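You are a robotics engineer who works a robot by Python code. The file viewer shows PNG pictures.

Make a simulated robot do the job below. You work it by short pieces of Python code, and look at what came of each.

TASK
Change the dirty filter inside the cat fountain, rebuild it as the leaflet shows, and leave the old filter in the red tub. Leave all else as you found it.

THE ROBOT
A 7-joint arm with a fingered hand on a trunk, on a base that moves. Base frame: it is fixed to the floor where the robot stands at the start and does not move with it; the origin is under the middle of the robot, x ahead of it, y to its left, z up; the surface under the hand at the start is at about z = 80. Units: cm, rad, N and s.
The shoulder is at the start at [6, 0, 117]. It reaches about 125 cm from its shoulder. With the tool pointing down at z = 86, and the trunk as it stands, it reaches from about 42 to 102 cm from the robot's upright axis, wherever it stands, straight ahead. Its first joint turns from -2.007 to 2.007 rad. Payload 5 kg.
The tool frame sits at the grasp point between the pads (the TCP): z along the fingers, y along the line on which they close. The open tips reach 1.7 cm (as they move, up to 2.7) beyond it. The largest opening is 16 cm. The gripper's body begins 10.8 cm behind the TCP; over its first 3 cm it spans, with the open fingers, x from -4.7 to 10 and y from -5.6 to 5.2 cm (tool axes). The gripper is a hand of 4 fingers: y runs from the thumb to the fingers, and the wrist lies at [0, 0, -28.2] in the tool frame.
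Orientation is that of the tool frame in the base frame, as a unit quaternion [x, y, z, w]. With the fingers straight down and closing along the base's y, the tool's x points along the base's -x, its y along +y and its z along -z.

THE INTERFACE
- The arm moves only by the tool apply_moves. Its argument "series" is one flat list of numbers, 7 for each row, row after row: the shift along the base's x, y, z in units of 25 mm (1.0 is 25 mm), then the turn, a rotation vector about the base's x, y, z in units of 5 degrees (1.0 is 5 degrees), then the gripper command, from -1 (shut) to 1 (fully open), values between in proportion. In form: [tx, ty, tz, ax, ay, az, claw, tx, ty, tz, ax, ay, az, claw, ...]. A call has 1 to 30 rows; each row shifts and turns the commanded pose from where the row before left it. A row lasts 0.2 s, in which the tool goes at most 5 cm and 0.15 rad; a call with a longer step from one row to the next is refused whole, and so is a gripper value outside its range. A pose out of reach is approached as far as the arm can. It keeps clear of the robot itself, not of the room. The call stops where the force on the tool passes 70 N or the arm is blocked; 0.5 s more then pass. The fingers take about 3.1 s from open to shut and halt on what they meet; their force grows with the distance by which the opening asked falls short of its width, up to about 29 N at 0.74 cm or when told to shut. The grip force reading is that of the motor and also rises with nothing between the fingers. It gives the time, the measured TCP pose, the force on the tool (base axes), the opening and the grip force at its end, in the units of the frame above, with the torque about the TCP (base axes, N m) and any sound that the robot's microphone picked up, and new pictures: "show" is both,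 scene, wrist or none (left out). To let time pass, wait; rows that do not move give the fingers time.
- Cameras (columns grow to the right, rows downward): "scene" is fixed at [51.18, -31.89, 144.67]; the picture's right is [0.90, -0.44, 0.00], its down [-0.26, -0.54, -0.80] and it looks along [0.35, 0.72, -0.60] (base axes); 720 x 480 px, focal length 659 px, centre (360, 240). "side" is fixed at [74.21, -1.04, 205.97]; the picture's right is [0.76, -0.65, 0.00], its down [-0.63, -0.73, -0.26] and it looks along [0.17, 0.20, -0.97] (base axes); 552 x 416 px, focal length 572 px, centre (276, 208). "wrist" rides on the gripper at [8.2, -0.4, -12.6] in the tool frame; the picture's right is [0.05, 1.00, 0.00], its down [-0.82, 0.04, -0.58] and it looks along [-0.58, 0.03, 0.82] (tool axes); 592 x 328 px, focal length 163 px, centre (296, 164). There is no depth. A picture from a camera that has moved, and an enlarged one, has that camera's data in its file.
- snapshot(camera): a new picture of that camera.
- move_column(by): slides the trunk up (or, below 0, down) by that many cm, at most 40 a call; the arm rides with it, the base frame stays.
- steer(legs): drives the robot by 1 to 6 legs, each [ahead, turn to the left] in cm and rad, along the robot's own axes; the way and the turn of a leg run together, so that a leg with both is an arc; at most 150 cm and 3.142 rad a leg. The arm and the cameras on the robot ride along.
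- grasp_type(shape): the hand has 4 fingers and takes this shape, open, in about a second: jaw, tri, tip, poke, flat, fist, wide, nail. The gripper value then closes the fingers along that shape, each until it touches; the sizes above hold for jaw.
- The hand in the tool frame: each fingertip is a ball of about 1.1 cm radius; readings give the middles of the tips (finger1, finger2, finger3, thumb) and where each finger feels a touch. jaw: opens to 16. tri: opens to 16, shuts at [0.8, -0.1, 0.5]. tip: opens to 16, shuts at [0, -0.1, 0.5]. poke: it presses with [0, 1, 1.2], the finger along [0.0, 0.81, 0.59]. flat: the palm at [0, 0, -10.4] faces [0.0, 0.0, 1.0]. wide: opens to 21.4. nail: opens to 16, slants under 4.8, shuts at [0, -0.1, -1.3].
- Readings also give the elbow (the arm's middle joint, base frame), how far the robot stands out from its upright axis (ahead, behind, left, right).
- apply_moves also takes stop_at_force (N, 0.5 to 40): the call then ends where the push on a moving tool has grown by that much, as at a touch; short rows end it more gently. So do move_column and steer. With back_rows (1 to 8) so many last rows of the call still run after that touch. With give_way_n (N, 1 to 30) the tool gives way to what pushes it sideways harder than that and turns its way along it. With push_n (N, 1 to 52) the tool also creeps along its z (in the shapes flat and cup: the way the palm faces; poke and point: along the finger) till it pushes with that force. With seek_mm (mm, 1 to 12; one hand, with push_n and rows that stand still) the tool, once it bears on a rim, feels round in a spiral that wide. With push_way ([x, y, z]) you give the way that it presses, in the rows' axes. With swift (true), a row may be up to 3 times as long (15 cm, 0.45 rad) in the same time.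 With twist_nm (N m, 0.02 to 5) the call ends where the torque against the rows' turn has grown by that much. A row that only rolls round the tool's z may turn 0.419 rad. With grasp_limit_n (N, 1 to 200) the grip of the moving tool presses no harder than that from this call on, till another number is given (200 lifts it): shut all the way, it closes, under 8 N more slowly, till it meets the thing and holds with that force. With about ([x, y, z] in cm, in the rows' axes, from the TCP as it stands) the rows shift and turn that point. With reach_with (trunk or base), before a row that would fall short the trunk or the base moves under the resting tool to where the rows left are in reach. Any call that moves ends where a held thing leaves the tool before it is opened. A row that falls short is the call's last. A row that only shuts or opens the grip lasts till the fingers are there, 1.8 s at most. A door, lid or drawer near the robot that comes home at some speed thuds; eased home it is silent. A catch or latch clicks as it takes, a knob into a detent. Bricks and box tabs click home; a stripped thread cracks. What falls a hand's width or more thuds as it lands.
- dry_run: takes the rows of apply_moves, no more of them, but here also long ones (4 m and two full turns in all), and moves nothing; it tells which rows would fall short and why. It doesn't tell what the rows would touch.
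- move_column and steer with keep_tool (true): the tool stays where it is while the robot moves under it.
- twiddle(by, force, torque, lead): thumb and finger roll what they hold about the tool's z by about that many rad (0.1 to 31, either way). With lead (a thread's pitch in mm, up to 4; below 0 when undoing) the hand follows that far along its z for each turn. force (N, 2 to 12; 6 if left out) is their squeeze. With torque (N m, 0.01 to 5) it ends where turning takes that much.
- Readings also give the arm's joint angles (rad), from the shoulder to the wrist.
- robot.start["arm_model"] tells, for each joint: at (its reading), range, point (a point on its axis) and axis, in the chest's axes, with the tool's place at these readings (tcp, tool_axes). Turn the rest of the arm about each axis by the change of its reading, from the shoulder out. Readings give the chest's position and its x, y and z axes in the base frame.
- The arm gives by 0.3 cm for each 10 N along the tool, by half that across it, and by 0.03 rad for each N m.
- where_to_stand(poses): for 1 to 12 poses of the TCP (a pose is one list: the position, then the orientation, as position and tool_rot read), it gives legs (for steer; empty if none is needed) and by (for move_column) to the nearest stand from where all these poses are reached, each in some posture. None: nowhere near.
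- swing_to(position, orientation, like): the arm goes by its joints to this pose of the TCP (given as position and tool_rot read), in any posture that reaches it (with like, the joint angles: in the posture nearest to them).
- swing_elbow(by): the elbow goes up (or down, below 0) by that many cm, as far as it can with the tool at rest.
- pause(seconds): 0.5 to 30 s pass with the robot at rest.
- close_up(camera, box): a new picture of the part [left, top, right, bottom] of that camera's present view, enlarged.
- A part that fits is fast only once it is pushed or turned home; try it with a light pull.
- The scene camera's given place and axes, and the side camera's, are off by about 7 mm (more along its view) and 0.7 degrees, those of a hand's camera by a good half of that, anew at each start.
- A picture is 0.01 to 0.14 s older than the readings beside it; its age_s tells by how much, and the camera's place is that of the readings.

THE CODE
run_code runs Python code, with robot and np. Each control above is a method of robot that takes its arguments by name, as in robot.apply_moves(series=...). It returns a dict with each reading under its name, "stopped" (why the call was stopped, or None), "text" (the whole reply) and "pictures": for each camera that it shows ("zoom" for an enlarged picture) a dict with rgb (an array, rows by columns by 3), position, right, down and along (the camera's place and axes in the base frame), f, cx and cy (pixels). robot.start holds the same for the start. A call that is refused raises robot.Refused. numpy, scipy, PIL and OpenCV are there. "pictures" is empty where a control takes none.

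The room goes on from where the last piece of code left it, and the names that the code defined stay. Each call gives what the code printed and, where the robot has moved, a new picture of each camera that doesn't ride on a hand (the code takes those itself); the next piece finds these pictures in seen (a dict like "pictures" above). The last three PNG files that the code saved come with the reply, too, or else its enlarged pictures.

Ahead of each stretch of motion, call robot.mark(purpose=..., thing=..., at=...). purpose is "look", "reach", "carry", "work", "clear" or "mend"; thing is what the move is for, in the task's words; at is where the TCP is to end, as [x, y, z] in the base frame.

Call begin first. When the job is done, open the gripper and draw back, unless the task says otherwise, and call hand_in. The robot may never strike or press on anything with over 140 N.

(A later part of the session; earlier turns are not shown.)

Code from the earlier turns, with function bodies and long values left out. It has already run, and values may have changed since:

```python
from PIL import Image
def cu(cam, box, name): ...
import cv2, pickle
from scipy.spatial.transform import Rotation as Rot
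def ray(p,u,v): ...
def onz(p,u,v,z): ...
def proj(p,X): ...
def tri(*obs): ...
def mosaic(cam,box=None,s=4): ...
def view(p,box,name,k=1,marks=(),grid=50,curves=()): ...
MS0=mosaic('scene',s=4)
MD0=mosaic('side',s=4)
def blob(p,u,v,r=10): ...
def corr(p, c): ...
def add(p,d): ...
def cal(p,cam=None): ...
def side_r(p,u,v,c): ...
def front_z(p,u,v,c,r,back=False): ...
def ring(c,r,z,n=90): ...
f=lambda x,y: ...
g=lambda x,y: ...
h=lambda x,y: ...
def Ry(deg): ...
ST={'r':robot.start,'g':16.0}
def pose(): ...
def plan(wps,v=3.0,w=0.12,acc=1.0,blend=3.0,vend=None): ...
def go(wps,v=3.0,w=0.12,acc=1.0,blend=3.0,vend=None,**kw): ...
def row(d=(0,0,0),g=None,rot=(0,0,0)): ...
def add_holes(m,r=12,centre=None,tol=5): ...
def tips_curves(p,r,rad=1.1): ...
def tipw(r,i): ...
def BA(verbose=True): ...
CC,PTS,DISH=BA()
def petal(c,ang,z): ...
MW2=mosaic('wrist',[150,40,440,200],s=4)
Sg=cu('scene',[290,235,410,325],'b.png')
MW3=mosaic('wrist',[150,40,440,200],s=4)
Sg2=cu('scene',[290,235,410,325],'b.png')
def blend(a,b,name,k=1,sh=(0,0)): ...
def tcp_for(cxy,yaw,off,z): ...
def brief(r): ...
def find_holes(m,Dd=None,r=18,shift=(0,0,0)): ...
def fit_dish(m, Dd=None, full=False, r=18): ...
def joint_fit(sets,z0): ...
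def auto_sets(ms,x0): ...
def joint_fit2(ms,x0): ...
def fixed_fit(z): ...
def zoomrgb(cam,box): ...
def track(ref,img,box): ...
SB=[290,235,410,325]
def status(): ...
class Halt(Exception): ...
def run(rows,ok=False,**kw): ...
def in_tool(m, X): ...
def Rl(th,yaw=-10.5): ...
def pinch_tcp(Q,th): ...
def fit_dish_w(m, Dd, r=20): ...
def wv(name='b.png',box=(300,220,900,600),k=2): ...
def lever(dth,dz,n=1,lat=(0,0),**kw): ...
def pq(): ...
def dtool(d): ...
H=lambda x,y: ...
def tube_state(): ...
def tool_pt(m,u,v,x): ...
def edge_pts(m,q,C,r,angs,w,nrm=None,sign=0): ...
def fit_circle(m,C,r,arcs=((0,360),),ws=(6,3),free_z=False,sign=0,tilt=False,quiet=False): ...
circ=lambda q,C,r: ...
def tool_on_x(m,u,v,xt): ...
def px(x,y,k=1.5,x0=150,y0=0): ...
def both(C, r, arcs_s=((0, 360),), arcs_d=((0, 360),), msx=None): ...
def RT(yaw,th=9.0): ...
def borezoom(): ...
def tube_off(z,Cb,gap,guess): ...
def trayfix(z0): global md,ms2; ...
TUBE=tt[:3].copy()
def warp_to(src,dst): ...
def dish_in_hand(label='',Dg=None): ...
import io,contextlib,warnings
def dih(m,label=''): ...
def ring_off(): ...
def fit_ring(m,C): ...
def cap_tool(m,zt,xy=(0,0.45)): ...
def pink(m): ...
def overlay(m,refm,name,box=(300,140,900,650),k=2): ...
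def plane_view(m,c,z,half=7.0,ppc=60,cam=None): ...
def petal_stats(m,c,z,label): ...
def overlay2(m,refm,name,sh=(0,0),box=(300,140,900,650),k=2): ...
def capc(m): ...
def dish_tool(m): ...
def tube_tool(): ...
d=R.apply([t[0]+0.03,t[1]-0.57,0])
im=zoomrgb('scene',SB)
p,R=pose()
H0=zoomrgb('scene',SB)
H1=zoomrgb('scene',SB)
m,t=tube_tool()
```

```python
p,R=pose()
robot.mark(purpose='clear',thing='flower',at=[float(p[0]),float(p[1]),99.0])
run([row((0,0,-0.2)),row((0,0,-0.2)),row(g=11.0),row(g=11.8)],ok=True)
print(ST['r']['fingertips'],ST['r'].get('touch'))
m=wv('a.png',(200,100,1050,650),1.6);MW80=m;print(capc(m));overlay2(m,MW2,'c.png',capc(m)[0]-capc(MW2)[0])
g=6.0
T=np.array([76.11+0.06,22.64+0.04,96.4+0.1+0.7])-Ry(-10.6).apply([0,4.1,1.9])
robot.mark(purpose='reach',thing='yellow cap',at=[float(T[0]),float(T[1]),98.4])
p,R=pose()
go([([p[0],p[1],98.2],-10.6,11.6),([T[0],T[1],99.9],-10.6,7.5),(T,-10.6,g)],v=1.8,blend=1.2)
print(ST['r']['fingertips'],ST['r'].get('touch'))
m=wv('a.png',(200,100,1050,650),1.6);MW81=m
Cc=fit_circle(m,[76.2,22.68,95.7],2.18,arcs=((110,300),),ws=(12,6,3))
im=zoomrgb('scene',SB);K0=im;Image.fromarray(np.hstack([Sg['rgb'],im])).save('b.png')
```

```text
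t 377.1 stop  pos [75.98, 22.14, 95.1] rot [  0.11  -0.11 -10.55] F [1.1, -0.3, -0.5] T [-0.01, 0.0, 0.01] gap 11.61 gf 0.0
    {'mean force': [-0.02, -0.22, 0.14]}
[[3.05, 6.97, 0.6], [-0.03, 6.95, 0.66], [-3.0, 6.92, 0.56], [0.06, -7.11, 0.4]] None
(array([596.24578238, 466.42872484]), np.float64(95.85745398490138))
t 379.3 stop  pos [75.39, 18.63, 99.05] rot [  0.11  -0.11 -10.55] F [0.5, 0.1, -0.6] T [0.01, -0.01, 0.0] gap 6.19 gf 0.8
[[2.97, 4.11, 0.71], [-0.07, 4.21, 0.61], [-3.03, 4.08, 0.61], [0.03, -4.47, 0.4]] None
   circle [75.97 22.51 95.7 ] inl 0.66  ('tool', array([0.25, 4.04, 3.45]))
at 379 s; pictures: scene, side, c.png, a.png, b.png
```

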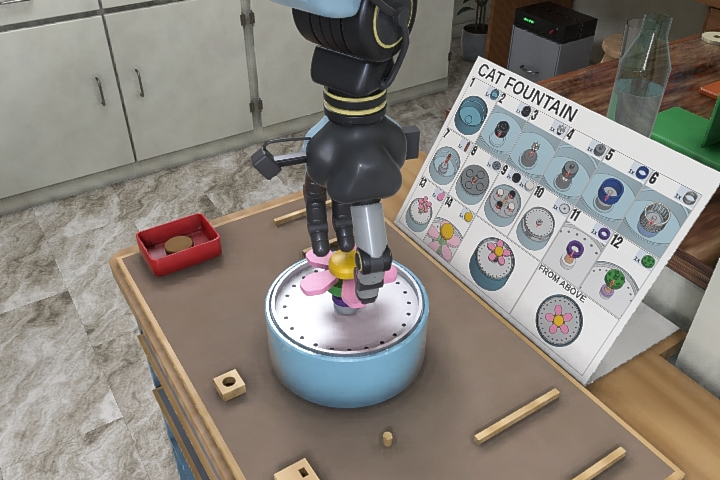

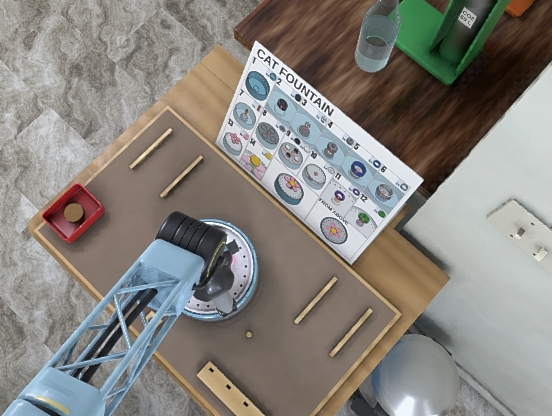

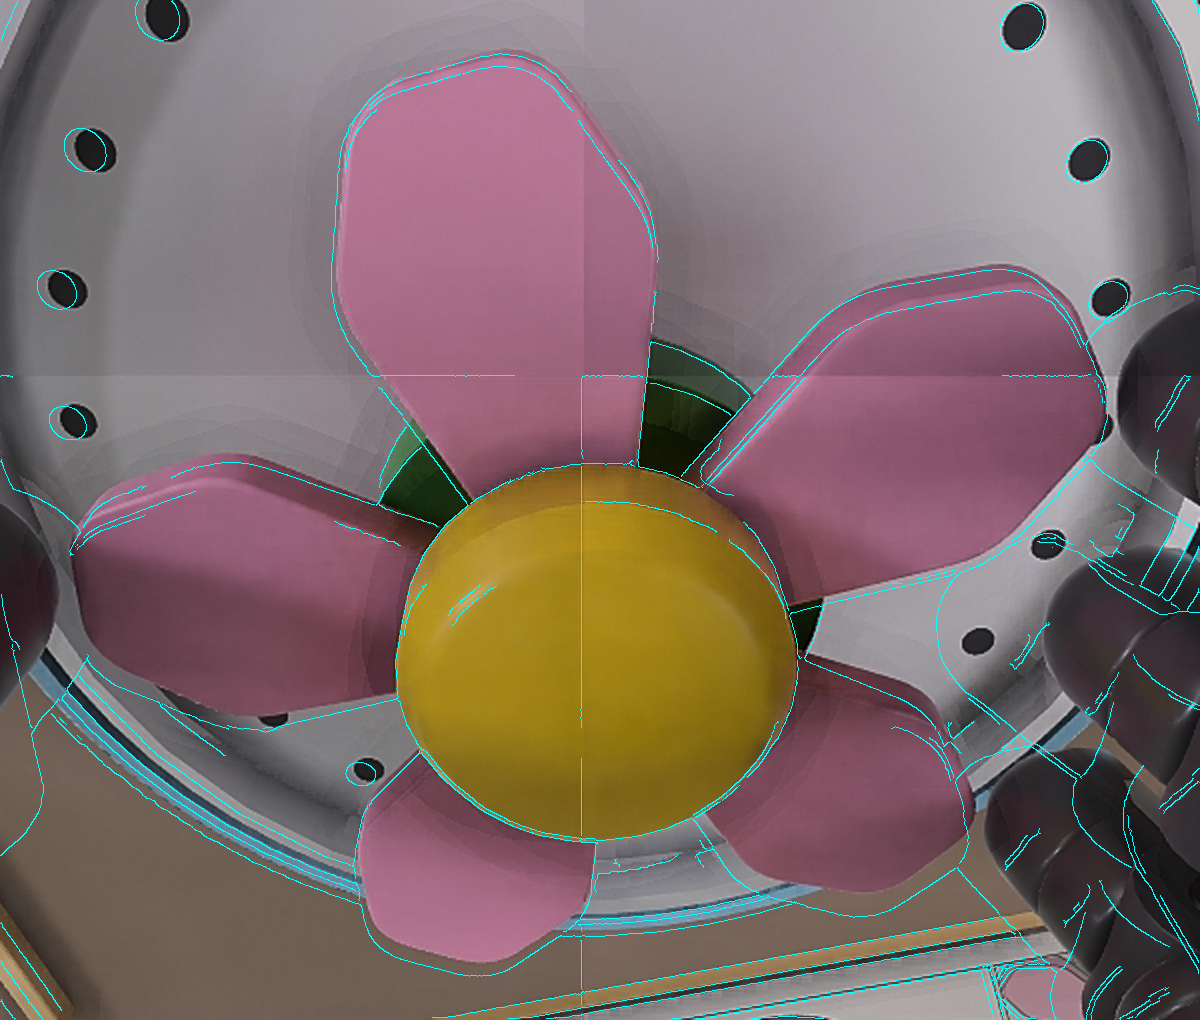

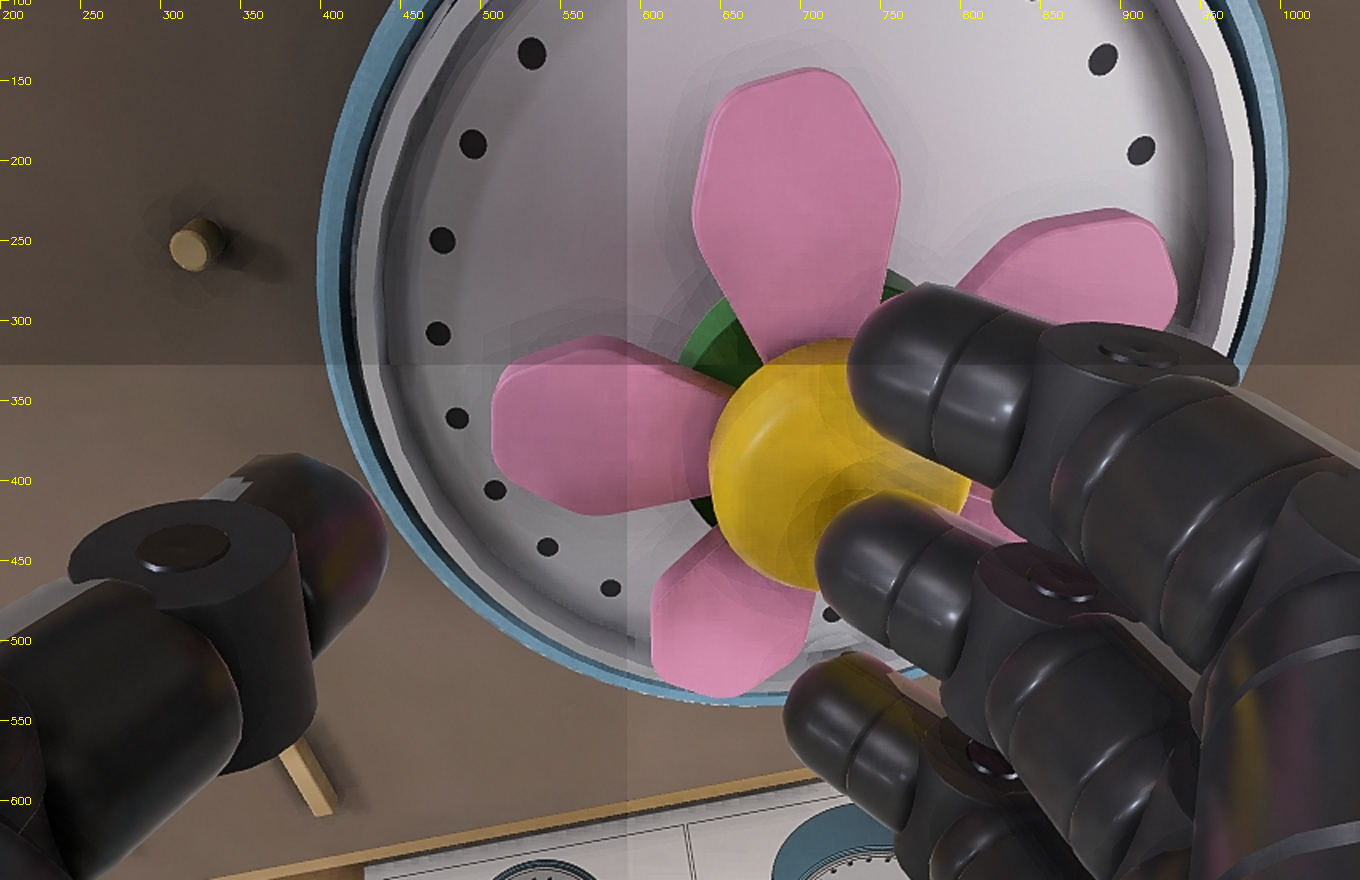

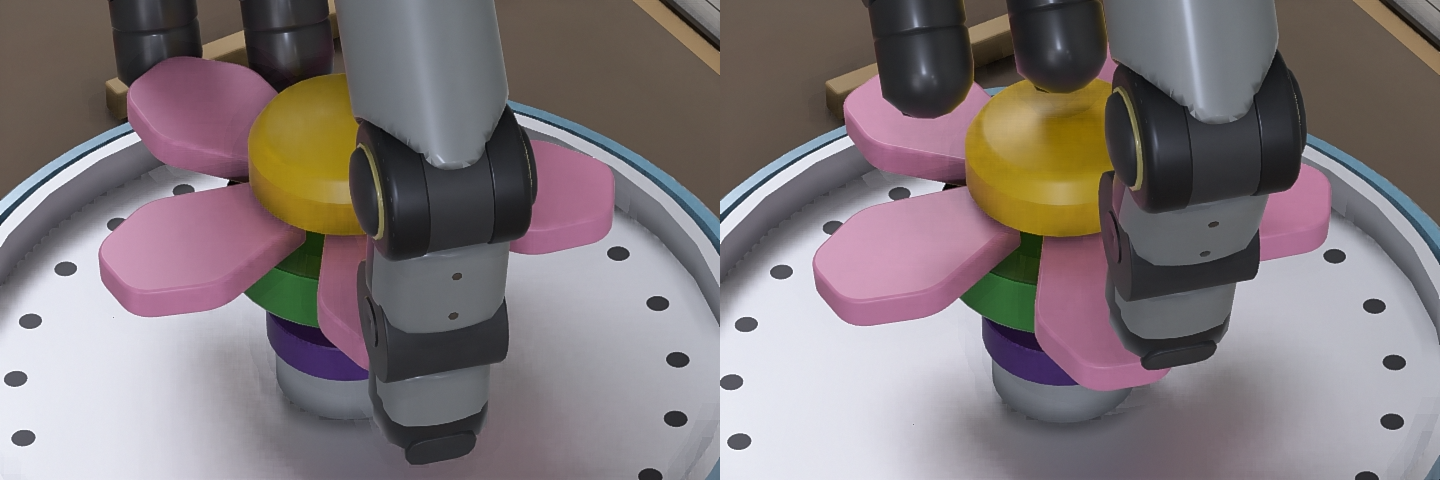

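```python
p,R=pose()
robot.mark(purpose='work',thing='yellow cap',at=[float(p[0]),float(p[1]),98.1])
run([row((-0.05,0,-0.25)),row((-0.03,0,-0.25))]+[row((0,0,-0.13))]*9,stop_at_force=6.0)
print(ST['r']['fingertips'],ST['r'].get('touch'))
im=zoomrgb('scene',SB);K1=im;Image.fromarray(np.hstack([K0,im])).save('b.png')
print('cap',track(K0,K1,(242,150,350,242)),'hub',track(K0,K1,(262,275,312,335)))
```

```text
t 380.9 stop stopped in row 6: the force on the tool changed by as much as was aske pos [75.33, 18.8, 98.63] rot [  0.34  -0.23 -10.55] F [0.6, -1.0, 2.8] T [0.13, -0.02, 0.01] gap 6.02 gf 0.1
    {'touch': [None, [-0.02, 3.98, 1.89], None, None]}
[[3.02, 3.99, 0.68], [0.01, 4.0, 0.56], [-3.03, 4.08, 0.61], [-0.07, -4.27, 0.41]] [None, [-0.02, 3.98, 1.89], None, None]
cap (np.float64(-0.0), np.float64(0.01), 0.98) hub (np.float64(0.03), np.float64(0.0), 0.96)
at 381 s; pictures: scene, side, b.png
```

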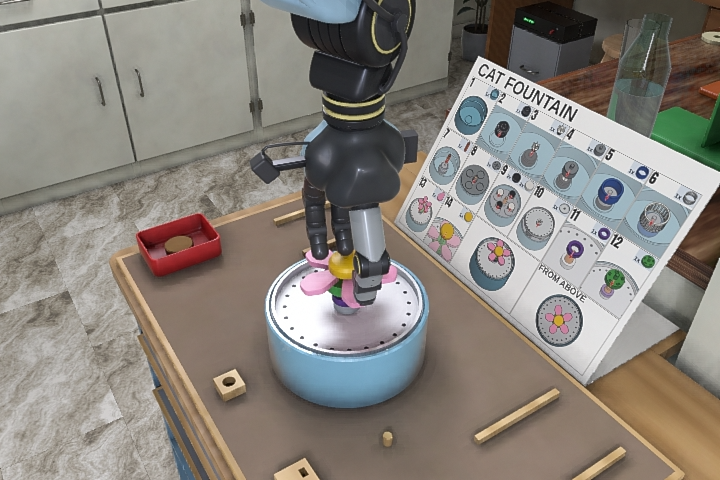

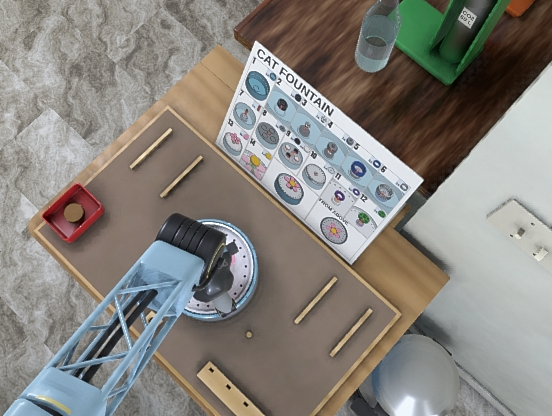

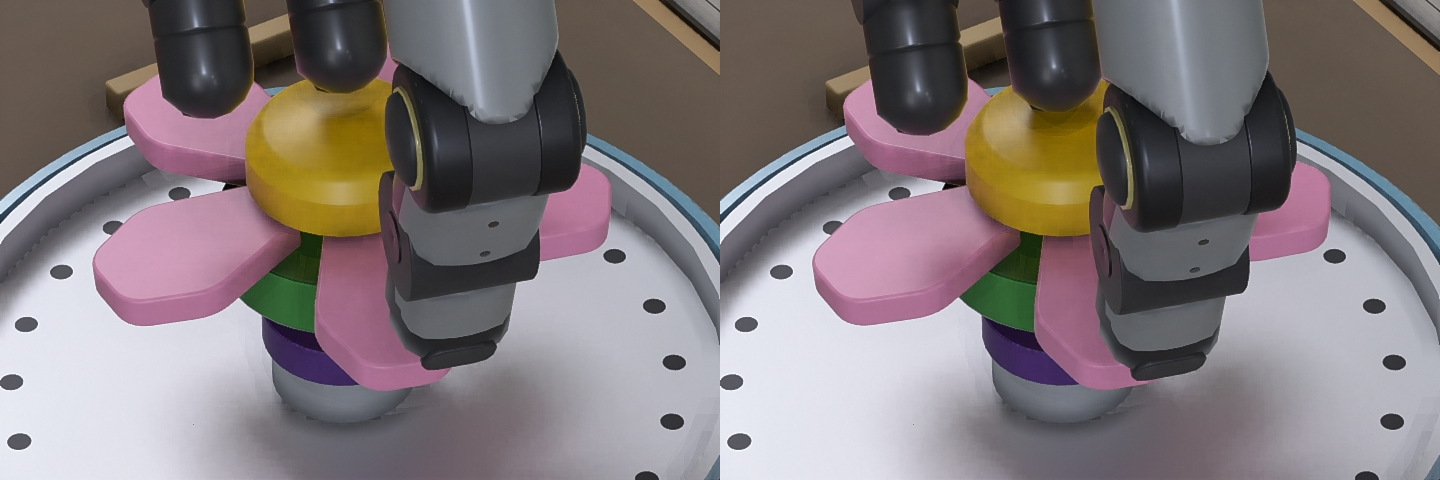

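```python
run([row()]*8,ok=True,push_n=12)
print(ST['r']['fingertips'],ST['r'].get('touch'))
im=zoomrgb('scene',SB);K2=im;Image.fromarray(np.hstack([K0,im])).save('b.png')
print('cap',track(K0,K2,(242,150,350,242)),'hub',track(K0,K2,(262,275,312,335)))
print('vs start: cap',track(Sg['rgb'],K2,(242,170,345,240)),'hub',track(Sg['rgb'],K2,(262,275,312,335)),'ring',track(Sg['rgb'],K2,(262,345,330,385)))
```

```text
t 382.8 stop  pos [75.25, 18.82, 98.45] rot [  0.57  -0.23 -10.55] F [-0.7, -0.2, 11.7] T [0.5, -0.06, 0.04] gap 6.03 gf 0.1
    {'mean force': [-0.51, 0.4, 9.84], 'touch': [None, [0.01, 4.0, 1.84], None, None], 'heard': 'snap'}
[[3.02, 3.99, 0.68], [0.01, 4.0, 0.56], [-3.03, 4.08, 0.61], [-0.07, -4.27, 0.41]] [None, [0.01, 4.0, 1.84], None, None]
cap (np.float64(-0.0), np.float64(-0.1), 0.96) hub (np.float64(0.02), np.float64(-0.0), 0.99)
vs start: cap (np.float64(0.02), np.float64(-0.16), 0.88) hub (np.float64(-0.08), np.float64(-0.14), 0.98) ring (np.float64(-0.08), np.float64(-0.15), 0.95)
at 383 s; pictures: scene, side, b.png
```

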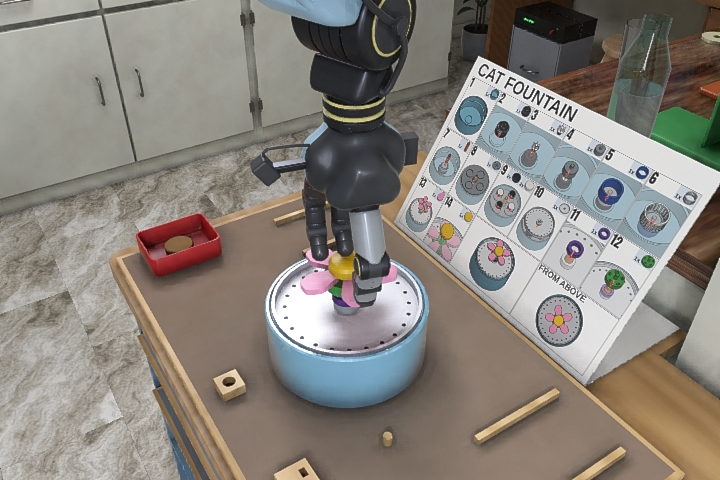

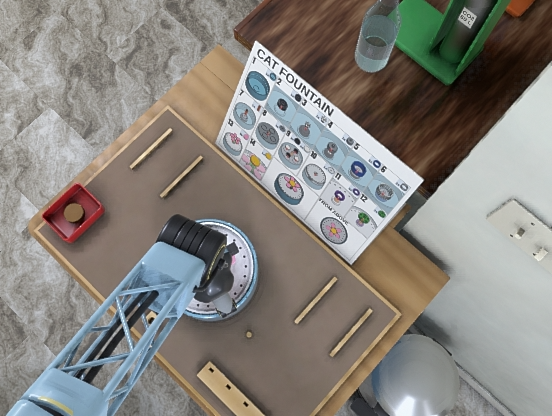

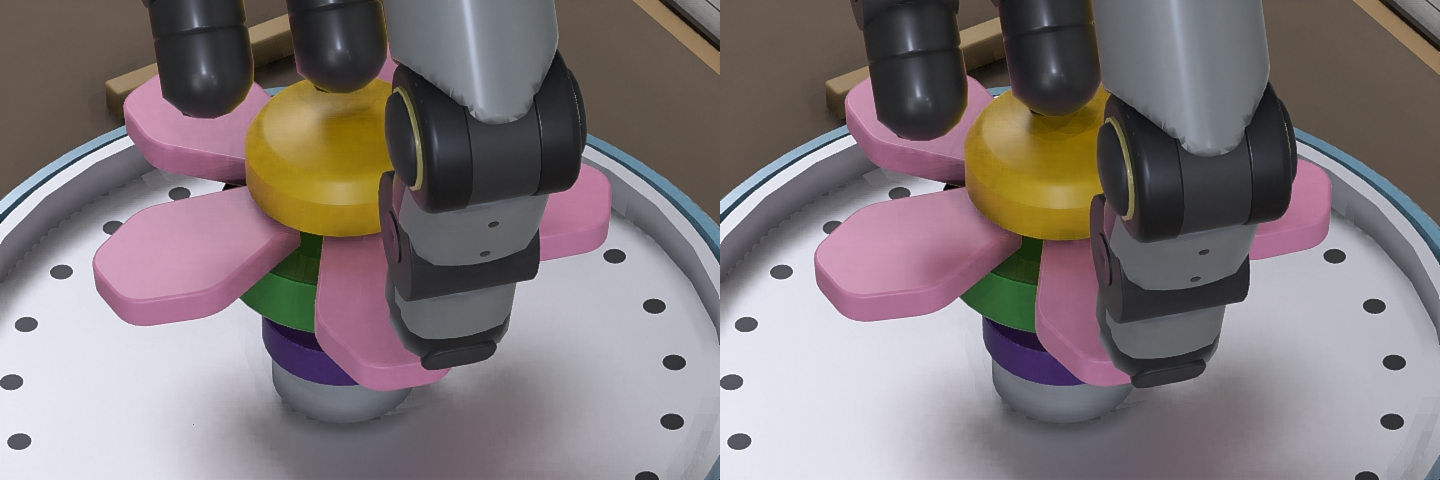

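```python
p,R=pose()
robot.mark(purpose='clear',thing='cat fountain',at=[59.0,24.0,110.0])
go([([p[0],p[1],104.0],-10.5,8.0),([59.0,24.0,110.0],-10.5,16.0)],v=2.5,blend=3.0)
print(ST['r']['finger_gap'])
MSE=mosaic('scene',None,s=4);MDE=mosaic('side',None,s=4)
b=(1130,880,1680,1480)
Image.fromarray(cv2.resize(np.hstack([MS0['rgb'][880:1660,1030:1760],MSE['rgb'][880:1660,1030:1760]]),None,fx=1,fy=1)).save('a.png')
Image.fromarray(cv2.resize(np.hstack([MD0['rgb'][400:1664,100:1750],MDE['rgb'][400:1664,100:1750]]),None,fx=0.55,fy=0.55,interpolation=cv2.INTER_AREA)).save('b.png')
Image.fromarray(cv2.resize(np.hstack([MDE['rgb'][850:1310,610:1070],cv2.resize(MDE['rgb'][700:1060,130:490],(460,460))]),None,fx=1.6,fy=1.6,interpolation=cv2.INTER_CUBIC)).save('c.png')
J=fixed_fit(88.88)
```

```text
t 385.9 stop  pos [59.0, 23.87, 109.42] rot [ -0.46   0.34 -10.55] F [-0.2, 0.1, 1.0] T [-0.01, -0.03, 0.02] gap 11.28 gf 0.0
11.28
n [15, 24] [76.14  22.669 88.887] [-0.06  0.04  0.08] rms 0.13
at 386 s; pictures: scene, side, a.png, b.png, c.png
```

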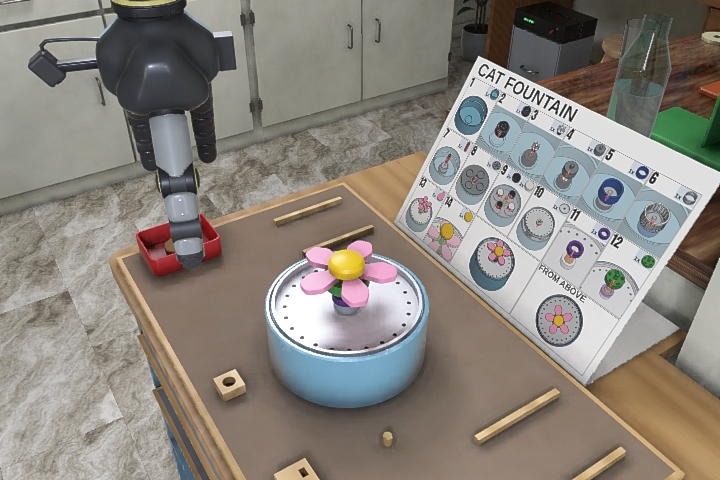

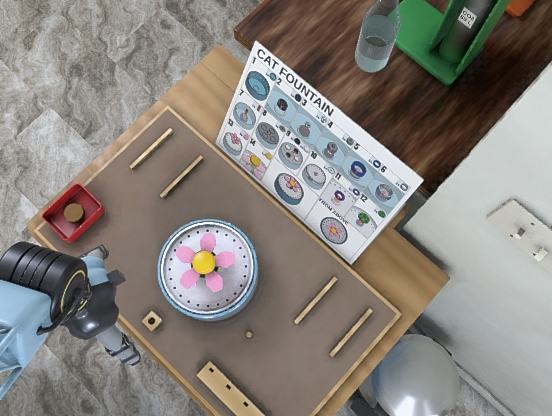

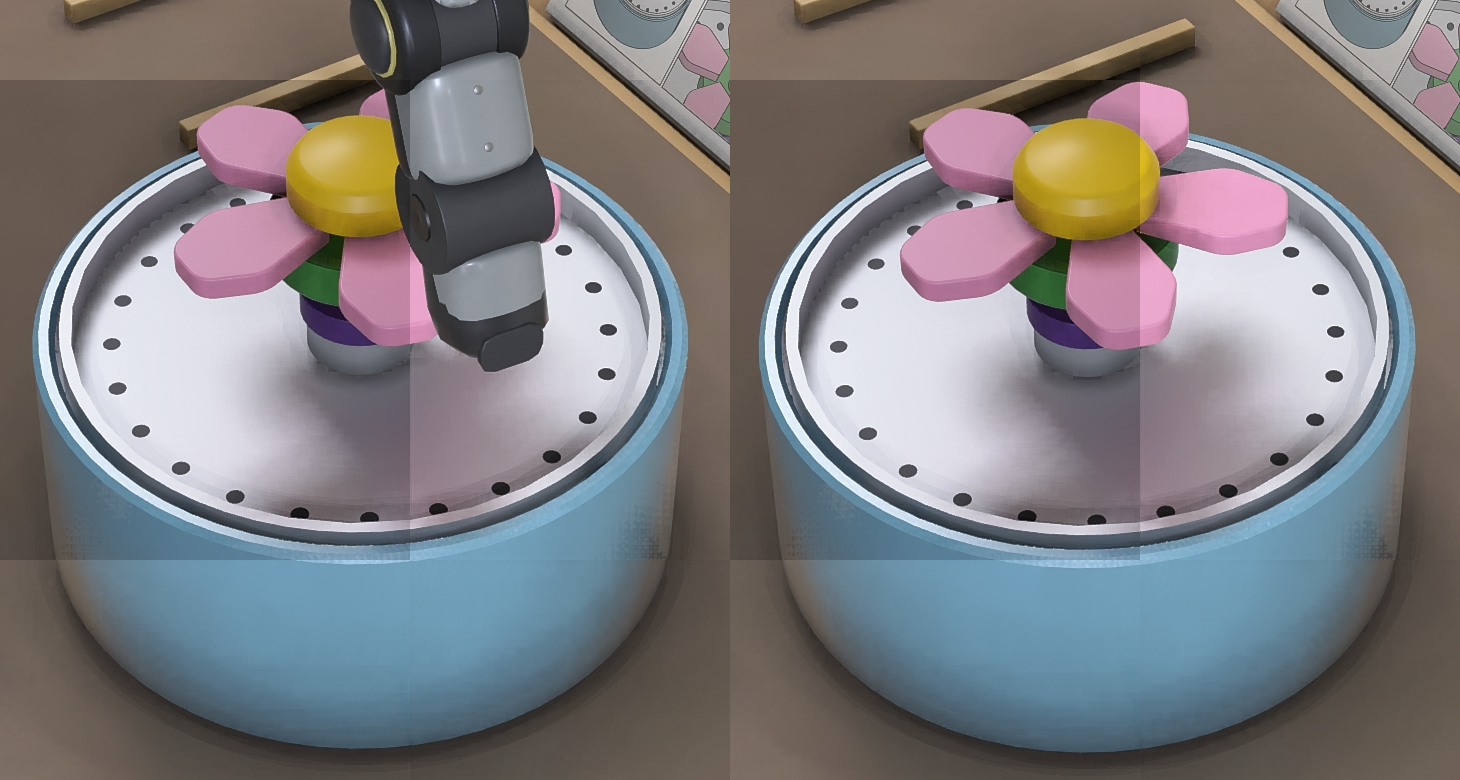

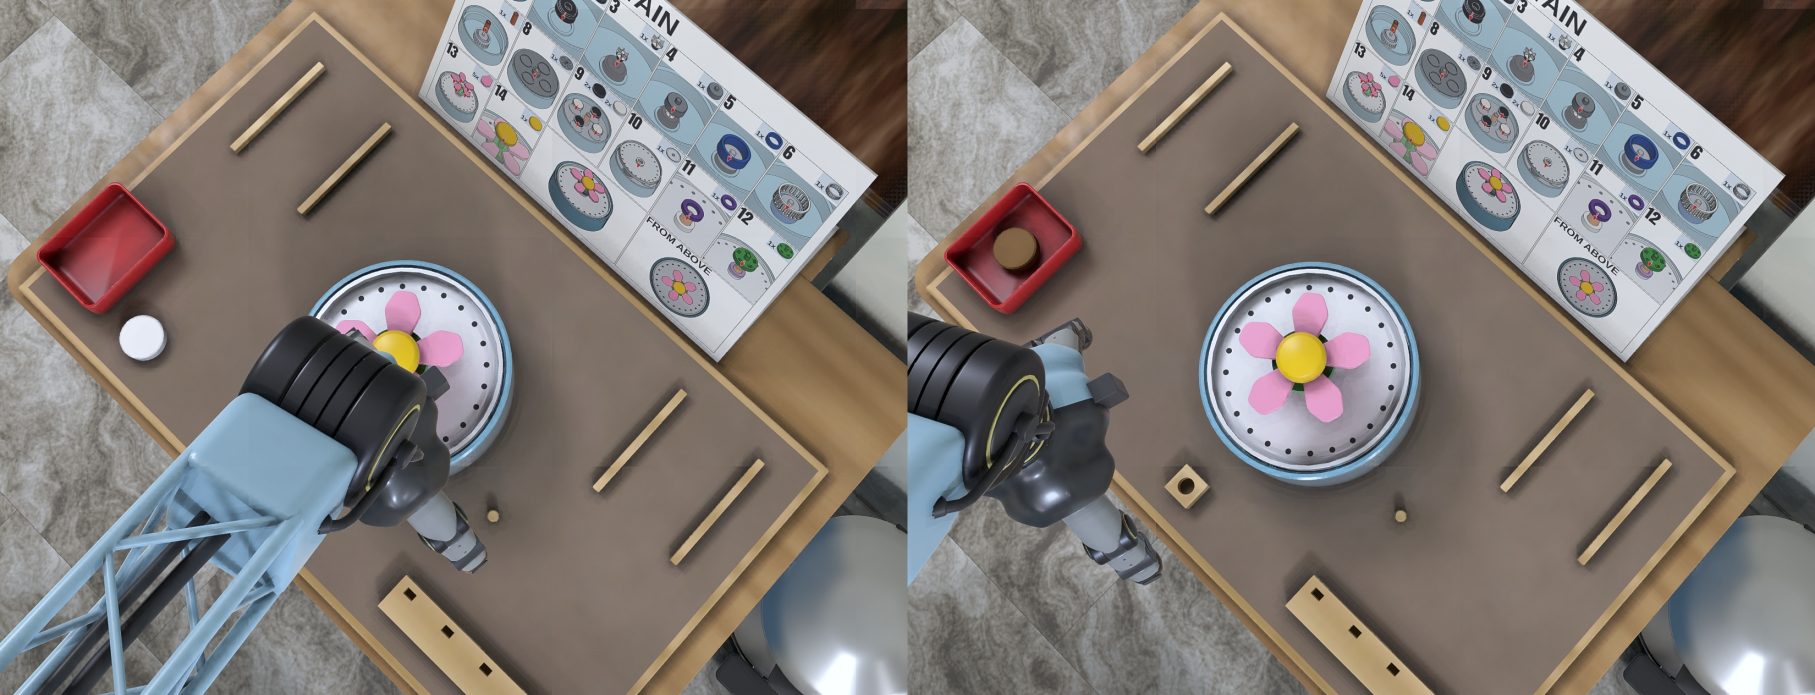

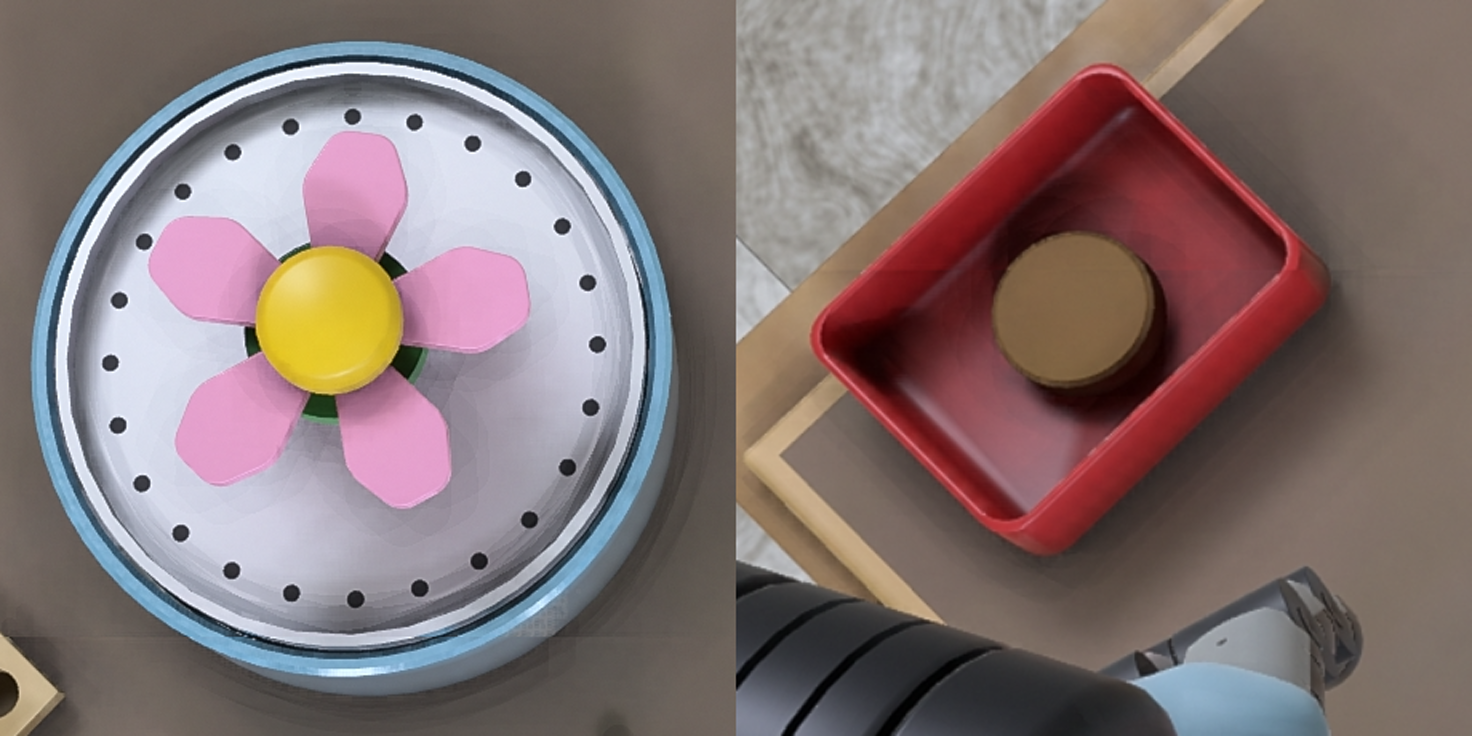

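Request:
hand_in()

```text
Handed in.
```

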